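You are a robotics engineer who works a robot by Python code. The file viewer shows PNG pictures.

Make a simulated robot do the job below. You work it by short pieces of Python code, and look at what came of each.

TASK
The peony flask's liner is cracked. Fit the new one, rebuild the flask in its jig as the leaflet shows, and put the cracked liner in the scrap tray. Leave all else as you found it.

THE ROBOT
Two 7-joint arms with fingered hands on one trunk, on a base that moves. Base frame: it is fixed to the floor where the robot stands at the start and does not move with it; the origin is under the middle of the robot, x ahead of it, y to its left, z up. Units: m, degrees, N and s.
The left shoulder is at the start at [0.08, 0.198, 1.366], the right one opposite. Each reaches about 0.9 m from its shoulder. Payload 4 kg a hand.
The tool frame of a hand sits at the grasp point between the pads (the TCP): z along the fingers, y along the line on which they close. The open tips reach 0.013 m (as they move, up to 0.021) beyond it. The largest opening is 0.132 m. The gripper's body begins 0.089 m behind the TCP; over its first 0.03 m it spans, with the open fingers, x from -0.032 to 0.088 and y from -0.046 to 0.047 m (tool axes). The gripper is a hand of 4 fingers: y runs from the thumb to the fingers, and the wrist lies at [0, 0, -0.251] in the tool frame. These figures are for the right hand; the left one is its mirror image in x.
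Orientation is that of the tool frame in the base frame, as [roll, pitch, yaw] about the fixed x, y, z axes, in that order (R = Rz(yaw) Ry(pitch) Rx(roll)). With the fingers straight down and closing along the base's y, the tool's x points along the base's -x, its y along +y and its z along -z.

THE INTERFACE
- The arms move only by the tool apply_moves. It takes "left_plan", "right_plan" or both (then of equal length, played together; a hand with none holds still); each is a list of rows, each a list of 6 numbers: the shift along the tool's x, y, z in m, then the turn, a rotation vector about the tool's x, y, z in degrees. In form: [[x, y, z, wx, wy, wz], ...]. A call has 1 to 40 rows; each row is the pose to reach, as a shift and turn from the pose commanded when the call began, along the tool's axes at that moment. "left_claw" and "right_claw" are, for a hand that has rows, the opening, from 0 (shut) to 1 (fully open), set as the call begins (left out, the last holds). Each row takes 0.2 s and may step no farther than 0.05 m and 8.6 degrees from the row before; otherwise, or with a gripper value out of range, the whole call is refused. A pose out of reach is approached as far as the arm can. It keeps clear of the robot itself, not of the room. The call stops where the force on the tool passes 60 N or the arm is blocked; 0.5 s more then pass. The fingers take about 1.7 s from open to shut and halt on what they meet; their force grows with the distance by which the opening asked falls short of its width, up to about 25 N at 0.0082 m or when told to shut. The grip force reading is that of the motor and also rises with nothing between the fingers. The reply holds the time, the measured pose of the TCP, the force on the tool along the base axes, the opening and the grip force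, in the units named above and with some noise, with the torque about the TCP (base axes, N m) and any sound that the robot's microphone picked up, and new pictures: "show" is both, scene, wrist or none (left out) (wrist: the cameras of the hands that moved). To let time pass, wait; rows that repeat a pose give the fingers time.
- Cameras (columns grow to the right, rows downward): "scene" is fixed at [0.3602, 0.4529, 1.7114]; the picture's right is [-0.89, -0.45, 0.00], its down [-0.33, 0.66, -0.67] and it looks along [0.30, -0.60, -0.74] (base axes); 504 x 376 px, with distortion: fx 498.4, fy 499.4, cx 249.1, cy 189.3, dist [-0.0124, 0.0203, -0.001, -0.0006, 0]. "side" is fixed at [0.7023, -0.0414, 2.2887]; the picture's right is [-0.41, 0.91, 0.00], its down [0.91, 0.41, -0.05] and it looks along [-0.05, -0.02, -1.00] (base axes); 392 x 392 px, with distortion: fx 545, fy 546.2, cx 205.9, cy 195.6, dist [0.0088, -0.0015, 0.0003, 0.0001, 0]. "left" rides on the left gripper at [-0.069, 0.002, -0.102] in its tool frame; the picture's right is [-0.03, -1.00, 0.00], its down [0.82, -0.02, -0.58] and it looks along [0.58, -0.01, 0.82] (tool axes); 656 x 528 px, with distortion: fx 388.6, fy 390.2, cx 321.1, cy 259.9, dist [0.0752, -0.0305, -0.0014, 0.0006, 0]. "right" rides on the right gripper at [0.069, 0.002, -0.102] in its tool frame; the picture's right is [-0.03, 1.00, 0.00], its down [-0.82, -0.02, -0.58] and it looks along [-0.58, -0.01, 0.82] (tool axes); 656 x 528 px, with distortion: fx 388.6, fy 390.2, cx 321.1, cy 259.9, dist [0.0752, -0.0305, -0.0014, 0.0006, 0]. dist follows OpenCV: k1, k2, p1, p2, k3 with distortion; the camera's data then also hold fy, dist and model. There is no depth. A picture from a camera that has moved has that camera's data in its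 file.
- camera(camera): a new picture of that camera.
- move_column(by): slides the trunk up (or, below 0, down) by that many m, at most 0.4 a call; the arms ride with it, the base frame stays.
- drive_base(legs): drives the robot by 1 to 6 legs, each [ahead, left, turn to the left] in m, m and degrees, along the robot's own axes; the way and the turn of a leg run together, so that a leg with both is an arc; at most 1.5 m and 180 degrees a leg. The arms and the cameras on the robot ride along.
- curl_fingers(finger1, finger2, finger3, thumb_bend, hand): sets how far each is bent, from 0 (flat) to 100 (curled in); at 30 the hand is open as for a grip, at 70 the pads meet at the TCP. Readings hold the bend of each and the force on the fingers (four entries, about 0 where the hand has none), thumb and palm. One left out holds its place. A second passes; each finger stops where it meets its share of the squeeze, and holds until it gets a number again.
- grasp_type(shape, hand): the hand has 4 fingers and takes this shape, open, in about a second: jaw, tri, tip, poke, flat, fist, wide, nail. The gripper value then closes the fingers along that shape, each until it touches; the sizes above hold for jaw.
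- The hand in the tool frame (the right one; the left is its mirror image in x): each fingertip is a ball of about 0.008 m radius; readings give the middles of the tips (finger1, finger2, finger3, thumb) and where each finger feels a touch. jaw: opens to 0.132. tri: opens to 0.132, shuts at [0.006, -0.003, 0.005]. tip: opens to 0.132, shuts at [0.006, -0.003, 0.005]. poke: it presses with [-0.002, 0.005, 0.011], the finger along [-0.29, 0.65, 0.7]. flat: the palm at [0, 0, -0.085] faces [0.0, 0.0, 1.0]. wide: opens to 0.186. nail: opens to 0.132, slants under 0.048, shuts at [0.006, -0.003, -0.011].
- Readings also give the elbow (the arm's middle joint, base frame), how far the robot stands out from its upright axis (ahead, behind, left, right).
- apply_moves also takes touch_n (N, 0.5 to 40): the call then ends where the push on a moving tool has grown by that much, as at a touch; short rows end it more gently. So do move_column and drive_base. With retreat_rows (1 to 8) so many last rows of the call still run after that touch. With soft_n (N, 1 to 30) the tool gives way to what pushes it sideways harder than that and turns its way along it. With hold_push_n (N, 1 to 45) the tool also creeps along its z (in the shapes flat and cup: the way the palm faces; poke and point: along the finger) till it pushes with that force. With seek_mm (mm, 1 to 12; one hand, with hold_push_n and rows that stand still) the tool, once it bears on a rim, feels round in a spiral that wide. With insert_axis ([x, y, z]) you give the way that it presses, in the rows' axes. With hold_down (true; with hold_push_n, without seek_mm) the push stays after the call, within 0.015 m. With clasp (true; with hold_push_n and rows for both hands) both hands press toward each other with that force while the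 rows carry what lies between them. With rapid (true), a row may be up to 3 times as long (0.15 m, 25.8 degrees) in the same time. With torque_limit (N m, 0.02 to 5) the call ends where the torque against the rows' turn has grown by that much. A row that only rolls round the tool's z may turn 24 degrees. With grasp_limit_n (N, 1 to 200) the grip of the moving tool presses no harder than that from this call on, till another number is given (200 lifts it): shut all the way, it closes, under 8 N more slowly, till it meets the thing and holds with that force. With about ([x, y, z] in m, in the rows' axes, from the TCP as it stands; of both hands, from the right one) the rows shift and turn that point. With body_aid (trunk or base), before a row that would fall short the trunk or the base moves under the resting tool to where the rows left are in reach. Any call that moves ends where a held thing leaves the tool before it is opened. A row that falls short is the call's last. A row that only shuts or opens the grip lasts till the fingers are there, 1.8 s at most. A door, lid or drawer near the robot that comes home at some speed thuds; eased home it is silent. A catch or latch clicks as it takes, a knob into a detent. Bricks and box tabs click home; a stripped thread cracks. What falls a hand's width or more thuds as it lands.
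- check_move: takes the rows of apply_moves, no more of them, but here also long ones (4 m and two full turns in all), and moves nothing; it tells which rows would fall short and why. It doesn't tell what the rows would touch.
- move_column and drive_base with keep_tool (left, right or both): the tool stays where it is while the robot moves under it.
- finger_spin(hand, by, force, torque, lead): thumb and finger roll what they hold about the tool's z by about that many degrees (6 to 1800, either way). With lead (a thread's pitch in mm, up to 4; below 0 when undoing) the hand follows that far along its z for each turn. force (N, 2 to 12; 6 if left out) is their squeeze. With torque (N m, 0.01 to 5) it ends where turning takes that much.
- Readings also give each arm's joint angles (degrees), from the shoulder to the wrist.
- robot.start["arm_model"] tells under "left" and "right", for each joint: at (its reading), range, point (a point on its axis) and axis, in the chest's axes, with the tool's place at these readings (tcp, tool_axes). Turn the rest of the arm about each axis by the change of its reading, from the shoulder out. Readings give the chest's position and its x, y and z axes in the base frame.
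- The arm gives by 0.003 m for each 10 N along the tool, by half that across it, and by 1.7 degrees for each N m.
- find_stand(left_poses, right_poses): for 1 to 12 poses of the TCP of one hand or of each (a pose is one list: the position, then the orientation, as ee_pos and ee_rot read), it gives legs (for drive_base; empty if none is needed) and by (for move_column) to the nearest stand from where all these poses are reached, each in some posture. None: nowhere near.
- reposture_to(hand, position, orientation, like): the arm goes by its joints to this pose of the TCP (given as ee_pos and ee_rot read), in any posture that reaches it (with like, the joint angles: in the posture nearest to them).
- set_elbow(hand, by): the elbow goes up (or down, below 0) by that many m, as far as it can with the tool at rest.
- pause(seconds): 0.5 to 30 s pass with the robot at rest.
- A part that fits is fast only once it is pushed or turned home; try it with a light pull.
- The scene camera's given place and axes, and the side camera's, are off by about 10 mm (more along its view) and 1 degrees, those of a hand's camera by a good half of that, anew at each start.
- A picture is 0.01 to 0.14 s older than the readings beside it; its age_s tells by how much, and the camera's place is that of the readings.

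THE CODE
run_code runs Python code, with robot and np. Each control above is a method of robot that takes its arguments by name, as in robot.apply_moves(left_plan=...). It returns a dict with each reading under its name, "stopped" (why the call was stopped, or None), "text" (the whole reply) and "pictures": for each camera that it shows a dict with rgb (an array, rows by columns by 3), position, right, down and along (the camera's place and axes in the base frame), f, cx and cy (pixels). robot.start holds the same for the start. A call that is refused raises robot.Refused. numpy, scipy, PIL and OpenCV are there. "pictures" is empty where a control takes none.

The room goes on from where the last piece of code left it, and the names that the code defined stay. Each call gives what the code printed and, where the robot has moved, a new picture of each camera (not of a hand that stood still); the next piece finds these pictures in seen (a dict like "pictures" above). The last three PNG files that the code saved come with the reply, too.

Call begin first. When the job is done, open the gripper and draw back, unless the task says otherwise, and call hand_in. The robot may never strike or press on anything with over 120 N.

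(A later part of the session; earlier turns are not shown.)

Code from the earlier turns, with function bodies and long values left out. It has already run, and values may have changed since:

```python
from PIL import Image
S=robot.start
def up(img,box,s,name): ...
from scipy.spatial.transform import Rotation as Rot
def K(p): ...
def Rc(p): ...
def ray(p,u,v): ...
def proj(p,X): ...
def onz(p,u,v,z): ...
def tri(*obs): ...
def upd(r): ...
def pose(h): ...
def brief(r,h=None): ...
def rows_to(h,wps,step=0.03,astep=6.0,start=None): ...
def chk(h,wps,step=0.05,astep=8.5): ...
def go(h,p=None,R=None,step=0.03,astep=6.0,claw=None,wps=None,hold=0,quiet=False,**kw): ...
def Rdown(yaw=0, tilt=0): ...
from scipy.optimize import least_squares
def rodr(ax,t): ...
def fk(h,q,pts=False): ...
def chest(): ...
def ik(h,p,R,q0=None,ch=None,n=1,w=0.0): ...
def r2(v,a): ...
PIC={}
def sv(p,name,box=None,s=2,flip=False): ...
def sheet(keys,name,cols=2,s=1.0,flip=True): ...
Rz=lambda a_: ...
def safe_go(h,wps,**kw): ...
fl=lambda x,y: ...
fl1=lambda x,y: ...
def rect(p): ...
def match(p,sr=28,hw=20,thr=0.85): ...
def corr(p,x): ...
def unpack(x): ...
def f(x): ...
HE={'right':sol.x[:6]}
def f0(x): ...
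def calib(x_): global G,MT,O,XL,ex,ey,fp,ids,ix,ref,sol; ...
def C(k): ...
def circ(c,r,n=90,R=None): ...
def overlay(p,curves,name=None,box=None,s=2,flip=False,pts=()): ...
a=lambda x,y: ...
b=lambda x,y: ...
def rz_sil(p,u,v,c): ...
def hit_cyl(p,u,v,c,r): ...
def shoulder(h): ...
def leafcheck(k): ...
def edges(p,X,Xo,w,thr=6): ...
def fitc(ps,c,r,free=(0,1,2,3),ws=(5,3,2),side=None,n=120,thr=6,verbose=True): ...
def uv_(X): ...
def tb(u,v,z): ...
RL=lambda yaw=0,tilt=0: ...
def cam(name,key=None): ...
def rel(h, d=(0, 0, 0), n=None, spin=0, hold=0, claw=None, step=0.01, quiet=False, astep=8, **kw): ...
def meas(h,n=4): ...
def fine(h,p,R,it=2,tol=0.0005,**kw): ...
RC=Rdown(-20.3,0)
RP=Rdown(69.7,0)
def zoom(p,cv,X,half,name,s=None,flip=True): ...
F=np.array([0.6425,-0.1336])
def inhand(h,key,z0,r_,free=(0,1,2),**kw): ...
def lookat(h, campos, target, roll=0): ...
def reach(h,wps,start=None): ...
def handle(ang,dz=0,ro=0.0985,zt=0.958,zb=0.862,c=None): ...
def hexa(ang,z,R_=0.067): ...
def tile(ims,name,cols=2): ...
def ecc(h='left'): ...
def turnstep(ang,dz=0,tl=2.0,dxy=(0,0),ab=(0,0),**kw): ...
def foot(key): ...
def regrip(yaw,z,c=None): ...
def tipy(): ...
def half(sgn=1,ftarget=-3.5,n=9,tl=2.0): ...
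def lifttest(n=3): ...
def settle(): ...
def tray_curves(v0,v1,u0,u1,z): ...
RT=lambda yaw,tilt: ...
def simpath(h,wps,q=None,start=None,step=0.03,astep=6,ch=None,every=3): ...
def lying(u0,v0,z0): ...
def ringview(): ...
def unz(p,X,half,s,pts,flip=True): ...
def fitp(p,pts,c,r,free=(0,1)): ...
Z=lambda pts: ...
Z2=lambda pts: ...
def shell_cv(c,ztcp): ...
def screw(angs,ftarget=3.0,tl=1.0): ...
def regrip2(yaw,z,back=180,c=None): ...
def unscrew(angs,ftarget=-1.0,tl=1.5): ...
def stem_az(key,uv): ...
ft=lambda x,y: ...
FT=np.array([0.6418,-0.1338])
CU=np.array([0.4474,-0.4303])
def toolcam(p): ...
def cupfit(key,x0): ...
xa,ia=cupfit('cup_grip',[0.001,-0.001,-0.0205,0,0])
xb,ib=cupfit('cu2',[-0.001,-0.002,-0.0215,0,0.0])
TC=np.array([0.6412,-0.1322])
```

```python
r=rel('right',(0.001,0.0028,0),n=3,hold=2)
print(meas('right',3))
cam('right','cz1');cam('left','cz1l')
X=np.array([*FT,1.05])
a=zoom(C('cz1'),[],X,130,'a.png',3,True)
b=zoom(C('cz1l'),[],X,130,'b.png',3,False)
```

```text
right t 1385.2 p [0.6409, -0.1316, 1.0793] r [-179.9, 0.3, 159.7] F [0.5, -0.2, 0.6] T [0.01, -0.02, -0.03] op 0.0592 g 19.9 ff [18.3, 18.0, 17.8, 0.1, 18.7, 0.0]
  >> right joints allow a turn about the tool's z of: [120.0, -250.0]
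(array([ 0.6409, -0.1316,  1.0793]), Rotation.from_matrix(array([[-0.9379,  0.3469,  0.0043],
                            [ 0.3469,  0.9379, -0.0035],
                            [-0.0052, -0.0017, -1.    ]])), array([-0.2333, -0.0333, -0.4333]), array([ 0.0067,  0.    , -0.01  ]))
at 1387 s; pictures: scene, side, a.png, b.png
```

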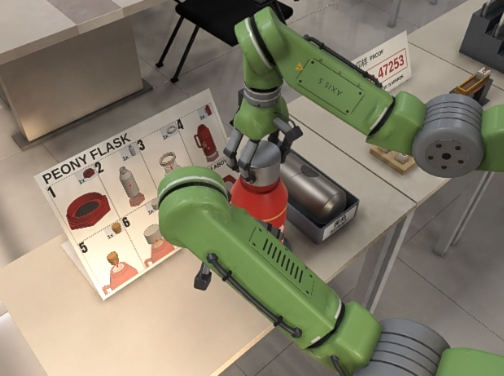

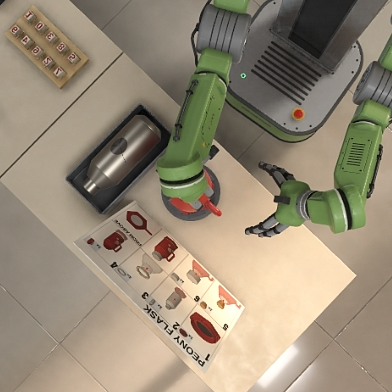

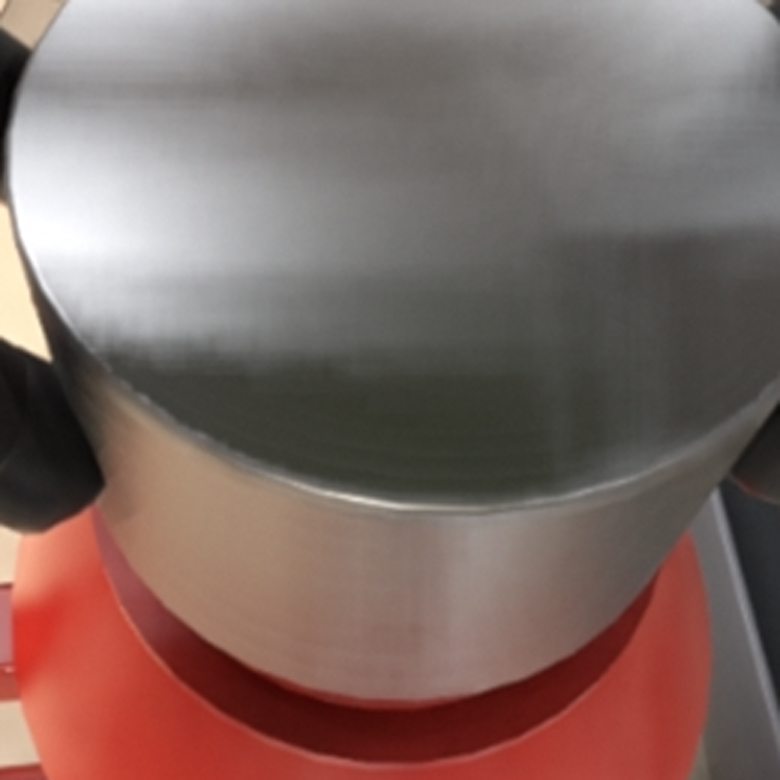

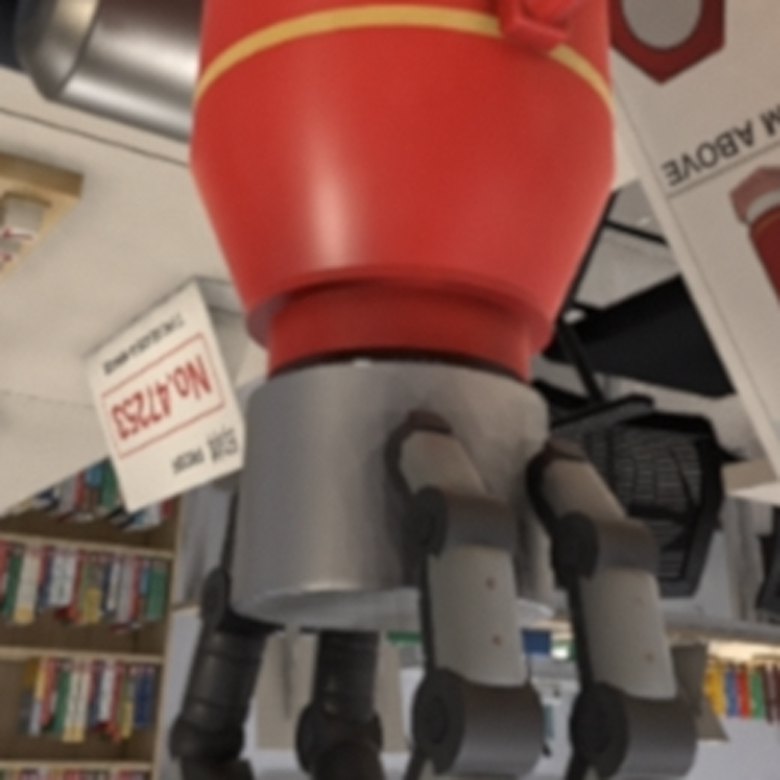

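```python
r=rel('right',(0.0005,0,-0.022),n=22,touch_n=4)
print(r['text'][:900])
print(meas('right',3))
cam('right','cz2');cam('left','cz2l')
a=zoom(C('cz2'),[],X,130,'a.png',3,True)
b=zoom(C('cz2l'),[],X,130,'b.png',3,True)
```

```text
right t 1391.6 p [0.642, -0.1331, 1.0605] r [-180.0, 0.2, 159.7] F [-1.2, -0.3, 2.0] T [0.06, 0.06, -0.01] op 0.0592 g 20.0 ff [18.6, 19.1, 18.9, 0.0, 20.6, 0.0]
  >> right joints allow a turn about the tool's z of: [110.0, -250.0]
  >> heard: snap
time: 1391.6
left_ee_pos: [0.6064, 0.0382, 1.0774]
left_ee_rot: [180.0, -30.6, -78.3]
left_contact_force: [0.1, -0.5, -0.5]
left_wrist_torque: [0.06, 0.03, -0.01]
left_opening: 0.1318
left_grip_force: 0.0
left_shape: jaw
left_bend: [30.0, 30.0, 30.0, 30.0]
left_finger forces: [0.0, 0.1, 0.0, 0.1, 0.1, 0.0]
left_fingertips: [[-0.0182, 0.0741, 0.0053], [0.018, 0.0736, 0.0047], [0.0175, -0.0744, 0.0048], [-0.0185, -0.0738, 0.0048]]
left_joint angles: [10.7, -0.1, 55.8, 66.7, 154.5, 145.0, -29.9]
left_elbow: [0.2996, 0.1676, 1.1627]
right_ee_pos: [0.642, -0.1331, 1.0605]
right_ee_rot: [-180.0, 0.2, 159.7]
right_contact_force: [-1.2, -0.3, 2.0]
right_wrist_torque: [0.06, 0.06, -0.01]
right_opening: 0.0592
right_grip_force: 20.0
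right_shape: jaw
right_bend: [54.0, 54.0, 52.0, 51.0]
right_finger forces: [18.6, 19.1, 18.9, 0.0, 20.6, 0.0]
right_fingertips: [[0.018, 0.0353, 0.005], [-0.0174, 0.03
(array([ 0.6422, -0.133 ,  1.0605]), Rotation.from_matrix(array([[-0.9379,  0.3469,  0.0033],
                            [ 0.3469,  0.9379, -0.0012],
                            [-0.0035, -0.    , -1.    ]])), array([-2.3667, -0.9   ,  1.5   ]), array([0.04  , 0.03  , 0.0367]))
at 1393 s; pictures: scene, right, side, a.png, b.png
```

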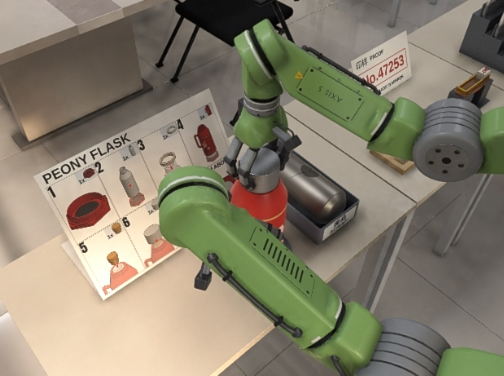

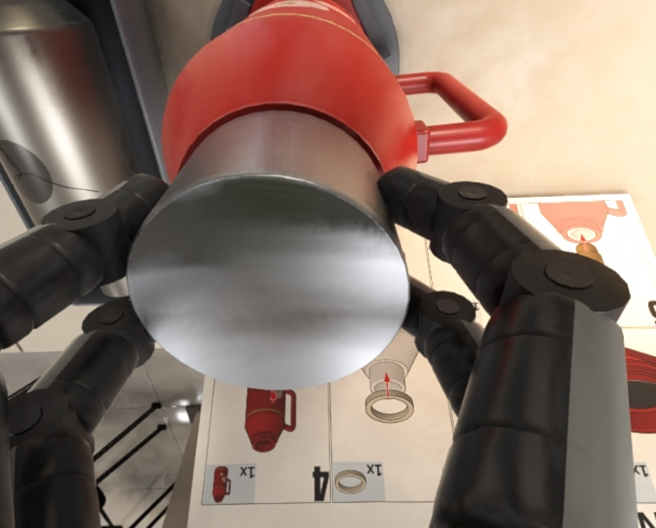

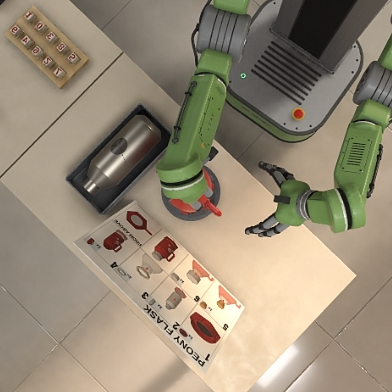

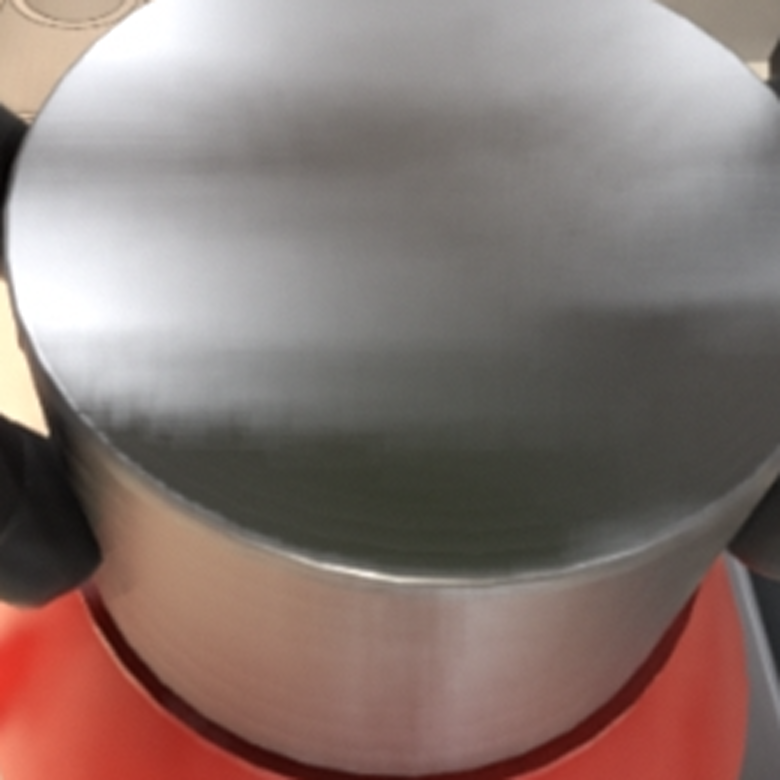

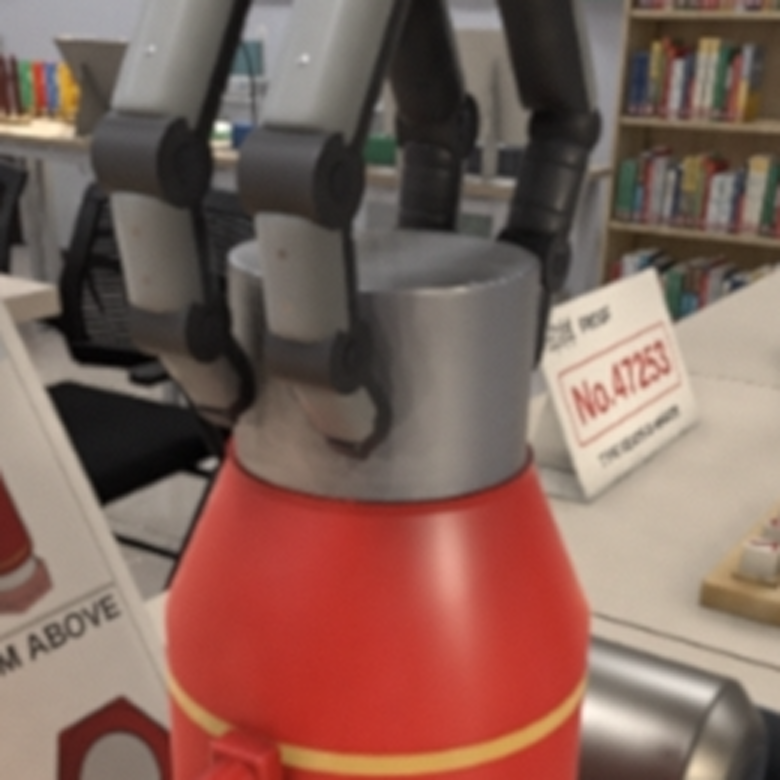

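```python
r=rel('right',(0,0,-0.002),n=2,hold=2)
print(meas('right',2)[::2])
r=rel('right',(0,0,0.002),n=2,hold=1)
print(meas('right',2)[::2])
r=rel('right',(0,0,0),n=1,hold=6,claw=0.85)
print(meas('right',2)[::2])
cam('right','cz3');cam('left','cz3l')
b=zoom(C('cz3l'),[],X,130,'b.png',3,True)
```

```text
right t 1394.4 p [0.6418, -0.1327, 1.0602] r [-180.0, 0.3, 159.7] F [-1.0, -2.5, 5.6] T [0.05, 0.04, -0.03] op 0.0592 g 19.8 ff [18.4, 19.6, 19.3, 0.1, 20.9, 0.1]
  >> right joints allow a turn about the tool's z of: [110.0, -250.0]
(array([ 0.6418, -0.1327,  1.0603]), array([-0.6 , -0.75,  5.75]))
right t 1396.5 p [0.6417, -0.1329, 1.0604] r [179.9, 0.2, 159.8] F [-1.1, -0.8, 2.2] T [0.05, 0.02, 0.04] op 0.0592 g 20.1 ff [19.0, 19.6, 19.2, 0.1, 20.5, 0.1]
  >> right joints allow a turn about the tool's z of: [110.0, -250.0]
(array([ 0.6417, -0.133 ,  1.0604]), array([-0.4 ,  0.25,  2.25]))
right t 1400.5 p [0.6413, -0.1325, 1.0586] r [-179.8, 0.2, 159.7] F [0.7, -0.5, -0.5] T [-0.01, 0.01, 0.01] op 0.1098 g 0.1 ff [0.0, 0.0, 0.0, 0.0, 0.0, 0.0]
  >> right joints allow a turn about the tool's z of: [110.0, -250.0]
(array([ 0.6413, -0.1325,  1.0587]), array([ 0.25,  0.25, -0.15]))
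at 1402 s; pictures: scene, right, side, b.png
```

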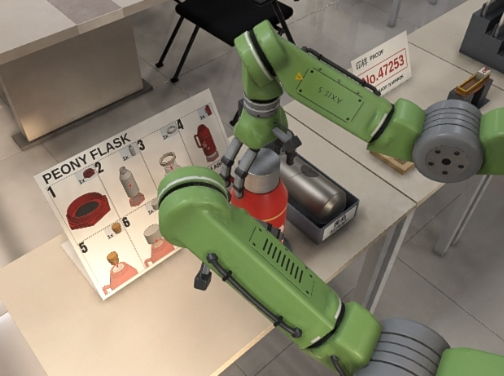

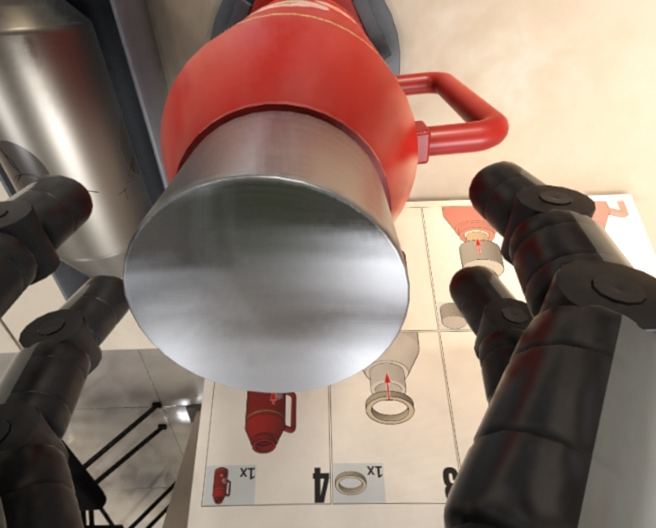

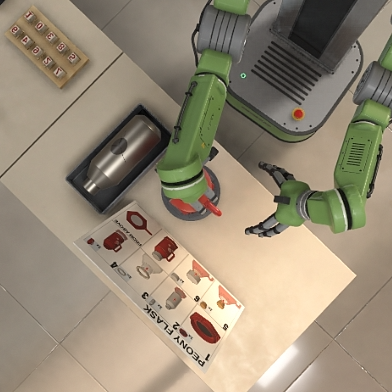

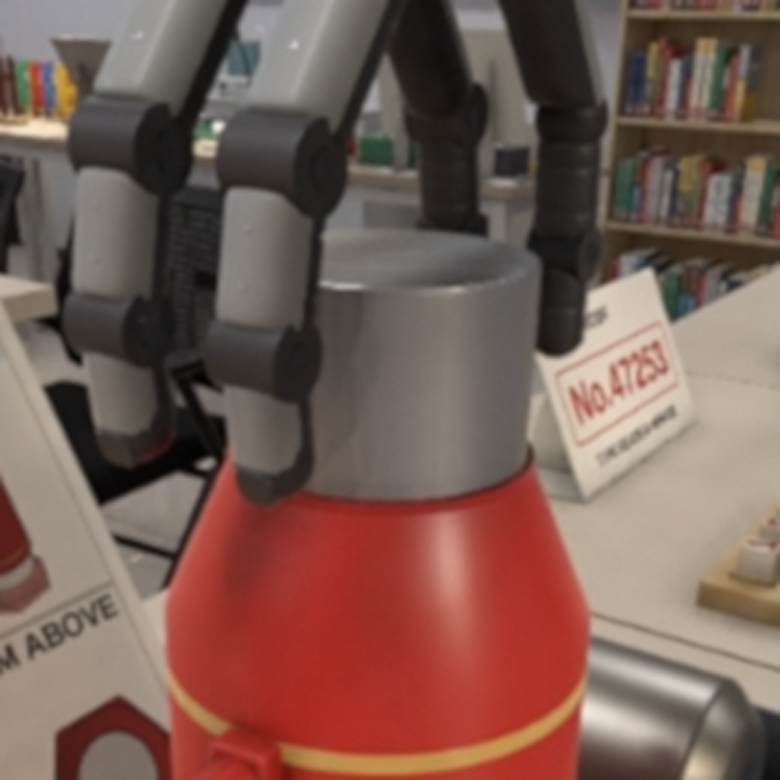

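```python
p0,R0=pose('right')
print(p0, robot.start.keys() if False else '')
r=safe_go('right',[(np.array([p0[0],p0[1],1.125]),RC)],step=0.015,claw=1.0)
cam('right','cz4');cam('left','cz4l')
print(pose('left')[0])
x=fitc(['cz4'],[*FT,1.081],.0366,free=(0,1,2))
b=zoom(C('cz4l'),[],X,130,'b.png',3,True)
```

```text
[ 0.6413 -0.1325  1.0587] 
right t 1403.0 p [0.6428, -0.1307, 1.1243] r [-179.8, 0.2, 159.7] F [0.5, -0.5, -0.7] T [-0.02, -0.01, -0.03] op 0.1318 g 0.0 ff [0.0, 0.1, 0.1, 0.1, 0.0, 0.0]
  >> right joints allow a turn about the tool's z of: [120.0, -240.0]
[0.6068 0.0385 1.0771]
fit [ 0.642  -0.1341  1.0819  0.0366] n 101 med 0.2
at 1403 s; pictures: scene, right, side, b.png
```

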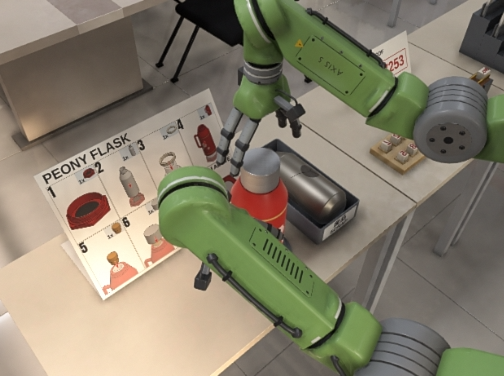

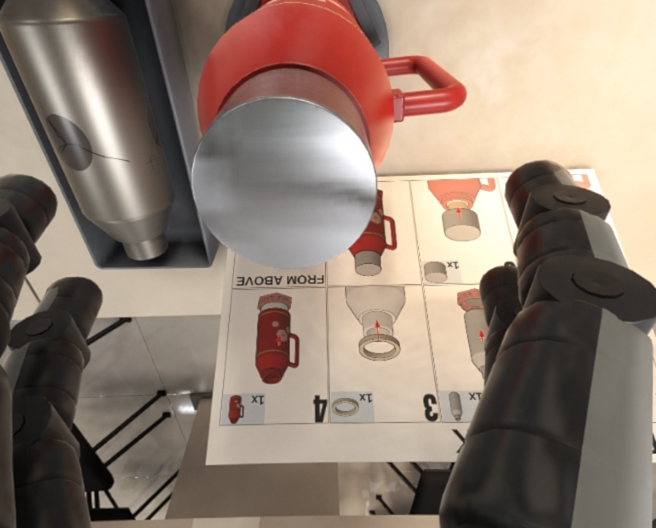

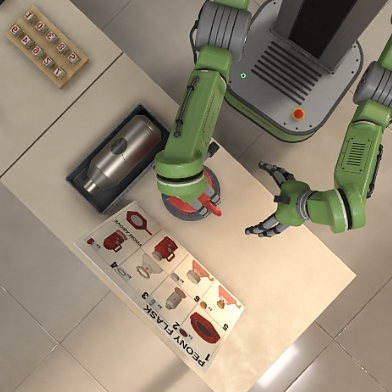

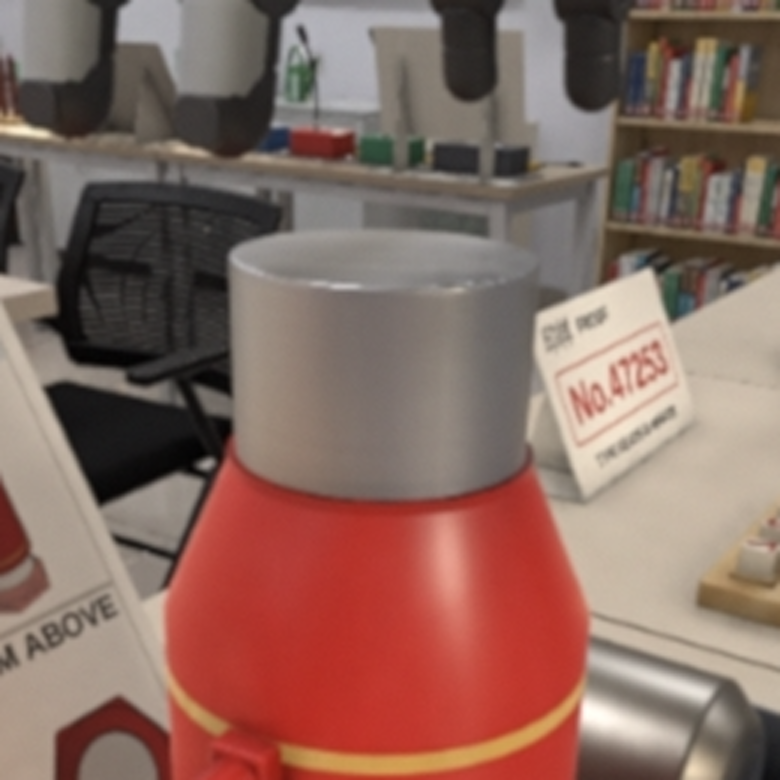

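```python
r=safe_go('right',[(tb(-0.04,-0.13,1.135),Rdown(-15,5)),(tb(-0.17,-0.22,1.11),Rdown(0,35))],step=0.03)
print(pose('left')[0])
pl,Rl=pose('left')
print(uv_(pl))
r=robot.check_move(left_plan=rows_to('left',[(pl+np.array([-0.02,0.08,0.02]),Rl),(tb(-0.17,0.33,1.08),RL(-10,35))],0.05,8.5));print(r['text'])
```

```text
right t 1405.7 p [0.4049, -0.2816, 1.1094] r [179.5, 35.2, 179.5] F [0.0, -0.4, -0.7] T [0.05, -0.02, -0.02] op 0.1318 g 0.1 ff [0.0, 0.1, 0.1, 0.0, 0.0, 0.0]
  >> right joints allow a turn about the tool's z of: [160.0, -20.0]
[0.6046 0.0374 1.0775]
[-0.0949  0.1472  1.0775]
every row is in reach
left fingertips at the last pose, as now bent (base frame): [[0.575, 0.163, 1.064], [0.604, 0.158, 1.085], [0.629, 0.303, 1.085], [0.599, 0.309, 1.064]]
at 1406 s; pictures: scene, right, side
```

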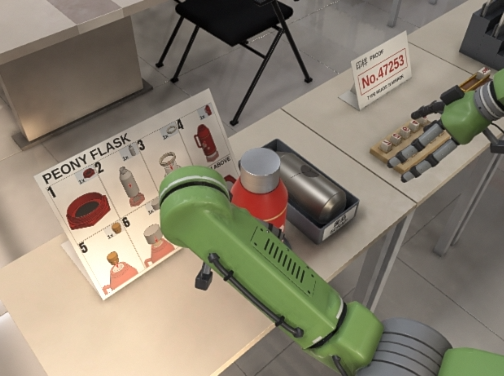

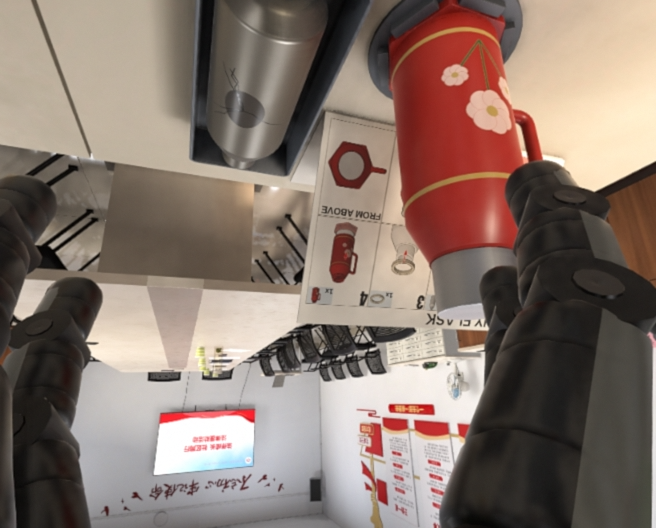

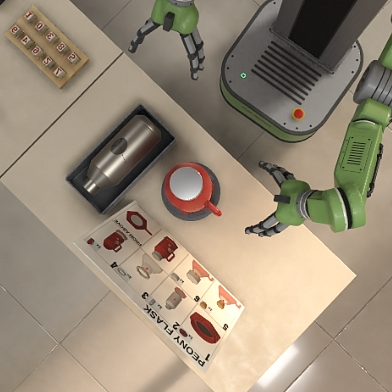

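```python
r=safe_go('left',[(pl+np.array([-0.02,0.08,0.02]),Rl),(tb(-0.22,0.33,1.08),RL(-10,35))],step=0.03)
cam('scene','sc_end');cam('side','sd_end');cam('left','l_end');cam('right','r_end')
S=robot.start['pictures']
print(S.keys())
def up(a,s=2): return np.array(Image.fromarray(a).resize((a.shape[1]*s,a.shape[0]*s),Image.LANCZOS))
tile([up(S['side']['rgb']),up(PIC['sd_end']['rgb'])],'a.png')
tile([up(S['scene']['rgb']),up(PIC['sc_end']['rgb'])],'b.png')
tile([PIC['l_end']['rgb'][::-1,::-1],PIC['r_end']['rgb'][::-1,::-1]],'c.png')
```

```text
left t 1409.9 p [0.5506, 0.2507, 1.0786] r [179.8, -35.0, -9.9] F [0.4, 0.4, -0.2] T [-0.01, -0.02, -0.01] op 0.1318 g 0.1 ff [0.0, 0.0, 0.0, 0.0, 0.1, 0.0]
  >> left joints allow a turn about the tool's z of: [190.0, -150.0]
dict_keys(['scene', 'right', 'left', 'side'])
at 1410 s; pictures: scene, left, side, a.png, c.png
```

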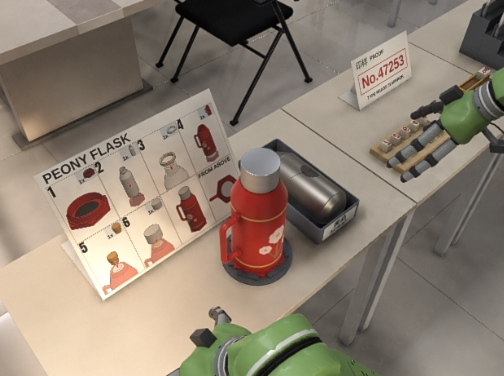

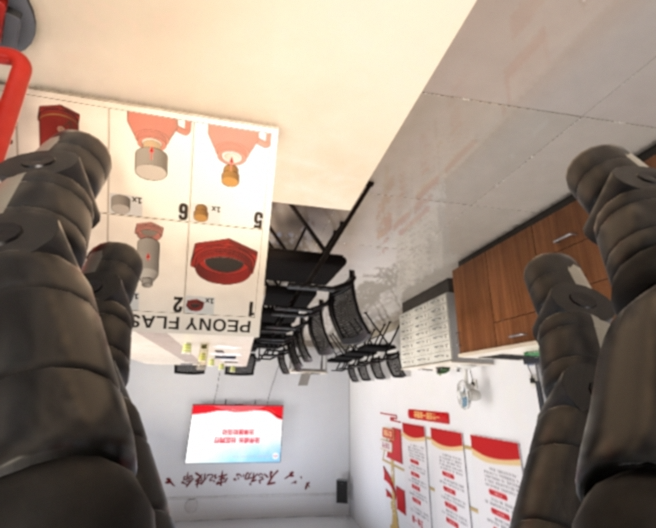

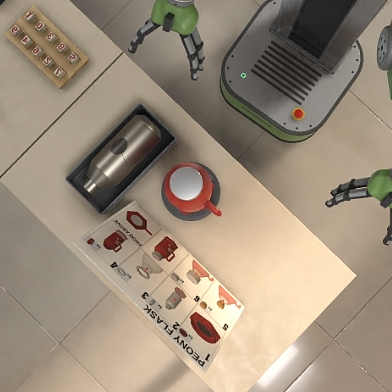

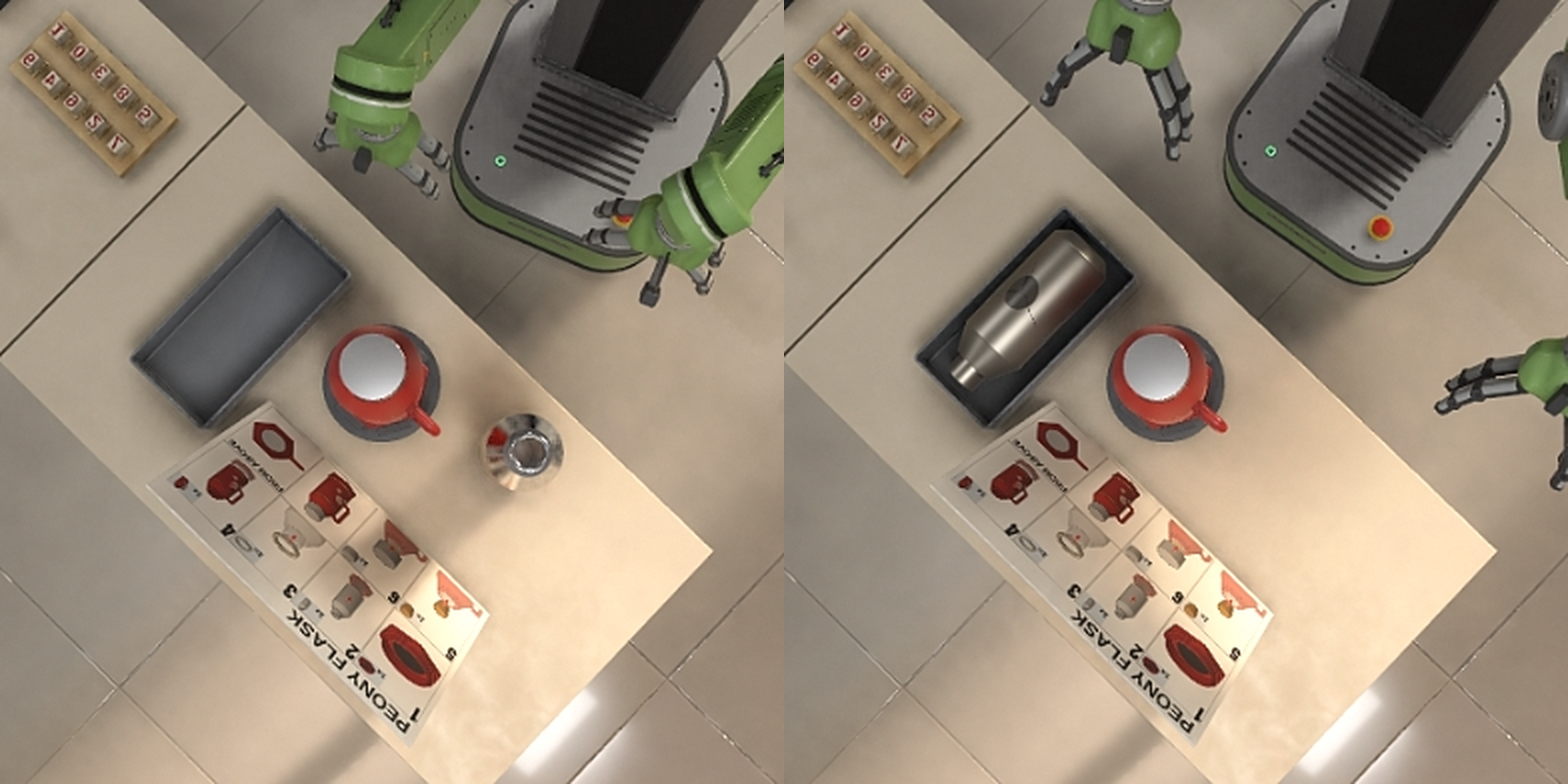

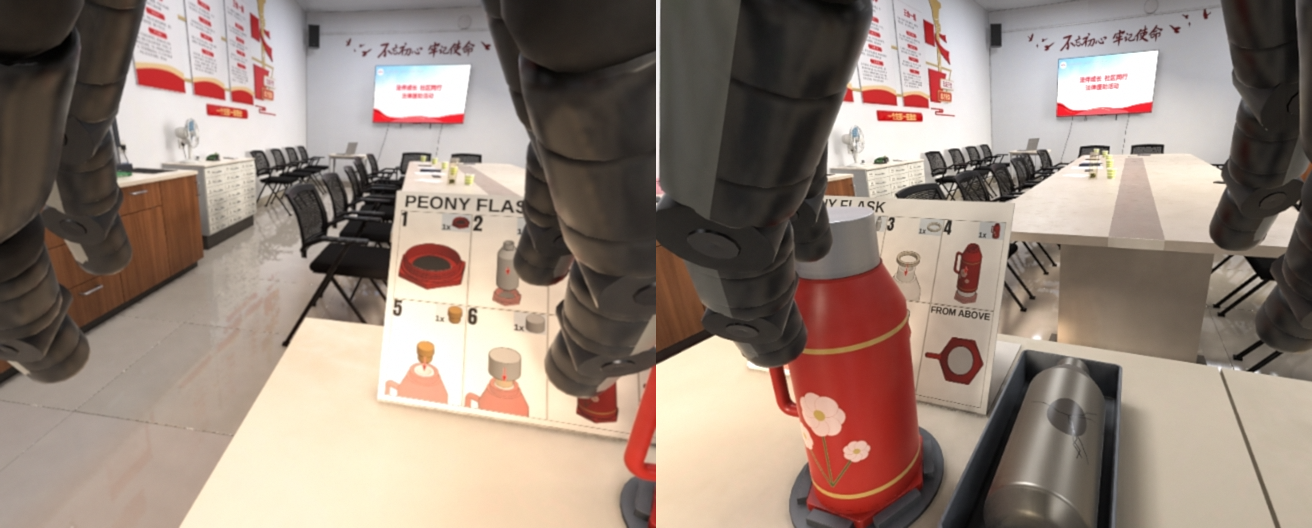

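```python
r=robot.pause(seconds=4);print([l for l in r['text'].split('\n') if 'heard' in l or 'opening' in l or 'contact_force' in l])
cam('scene','sc_end2')
box=(200,130,375,300)
def cr(a,s=4): return np.array(Image.fromarray(a).crop(box).resize(((box[2]-box[0])*s,(box[3]-box[1])*s),Image.LANCZOS))
tile([cr(S['scene']['rgb']),cr(PIC['sc_end2']['rgb'])],'a.png')
```

```text
['left_contact_force: [-0.4, 0.2, 0.1]', 'left_opening: 0.1318', 'right_contact_force: [0.7, -0.4, -0.8]', 'right_opening: 0.1318']
at 1414 s; pictures: scene, side, a.png
```

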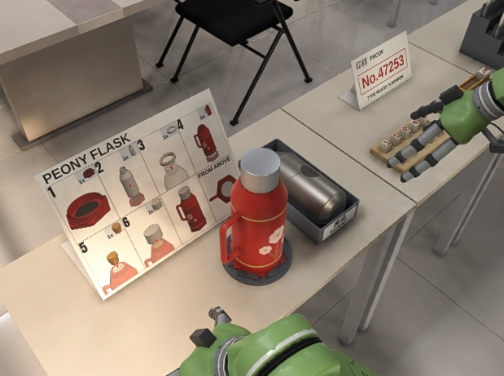

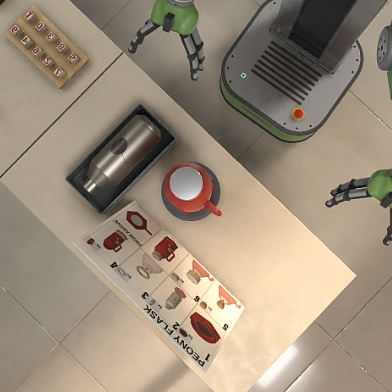

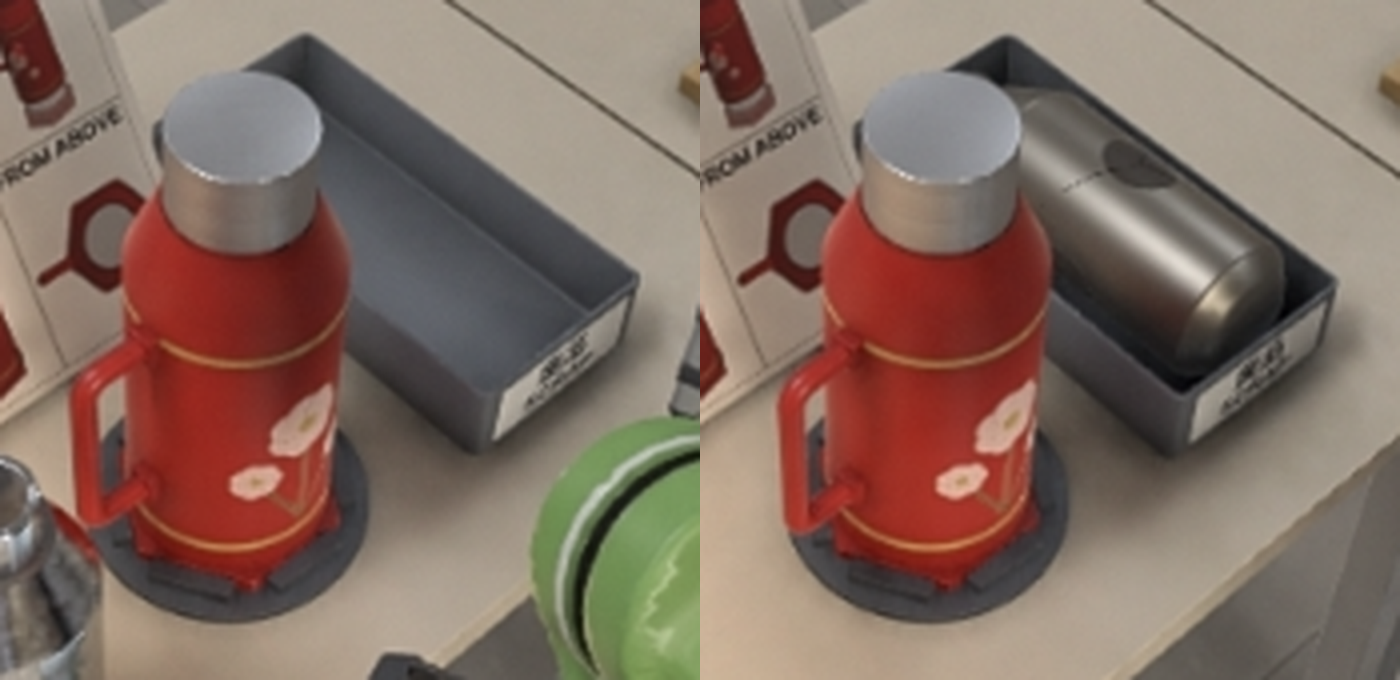

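Request:
hand_in()

```text
Handed in.
```

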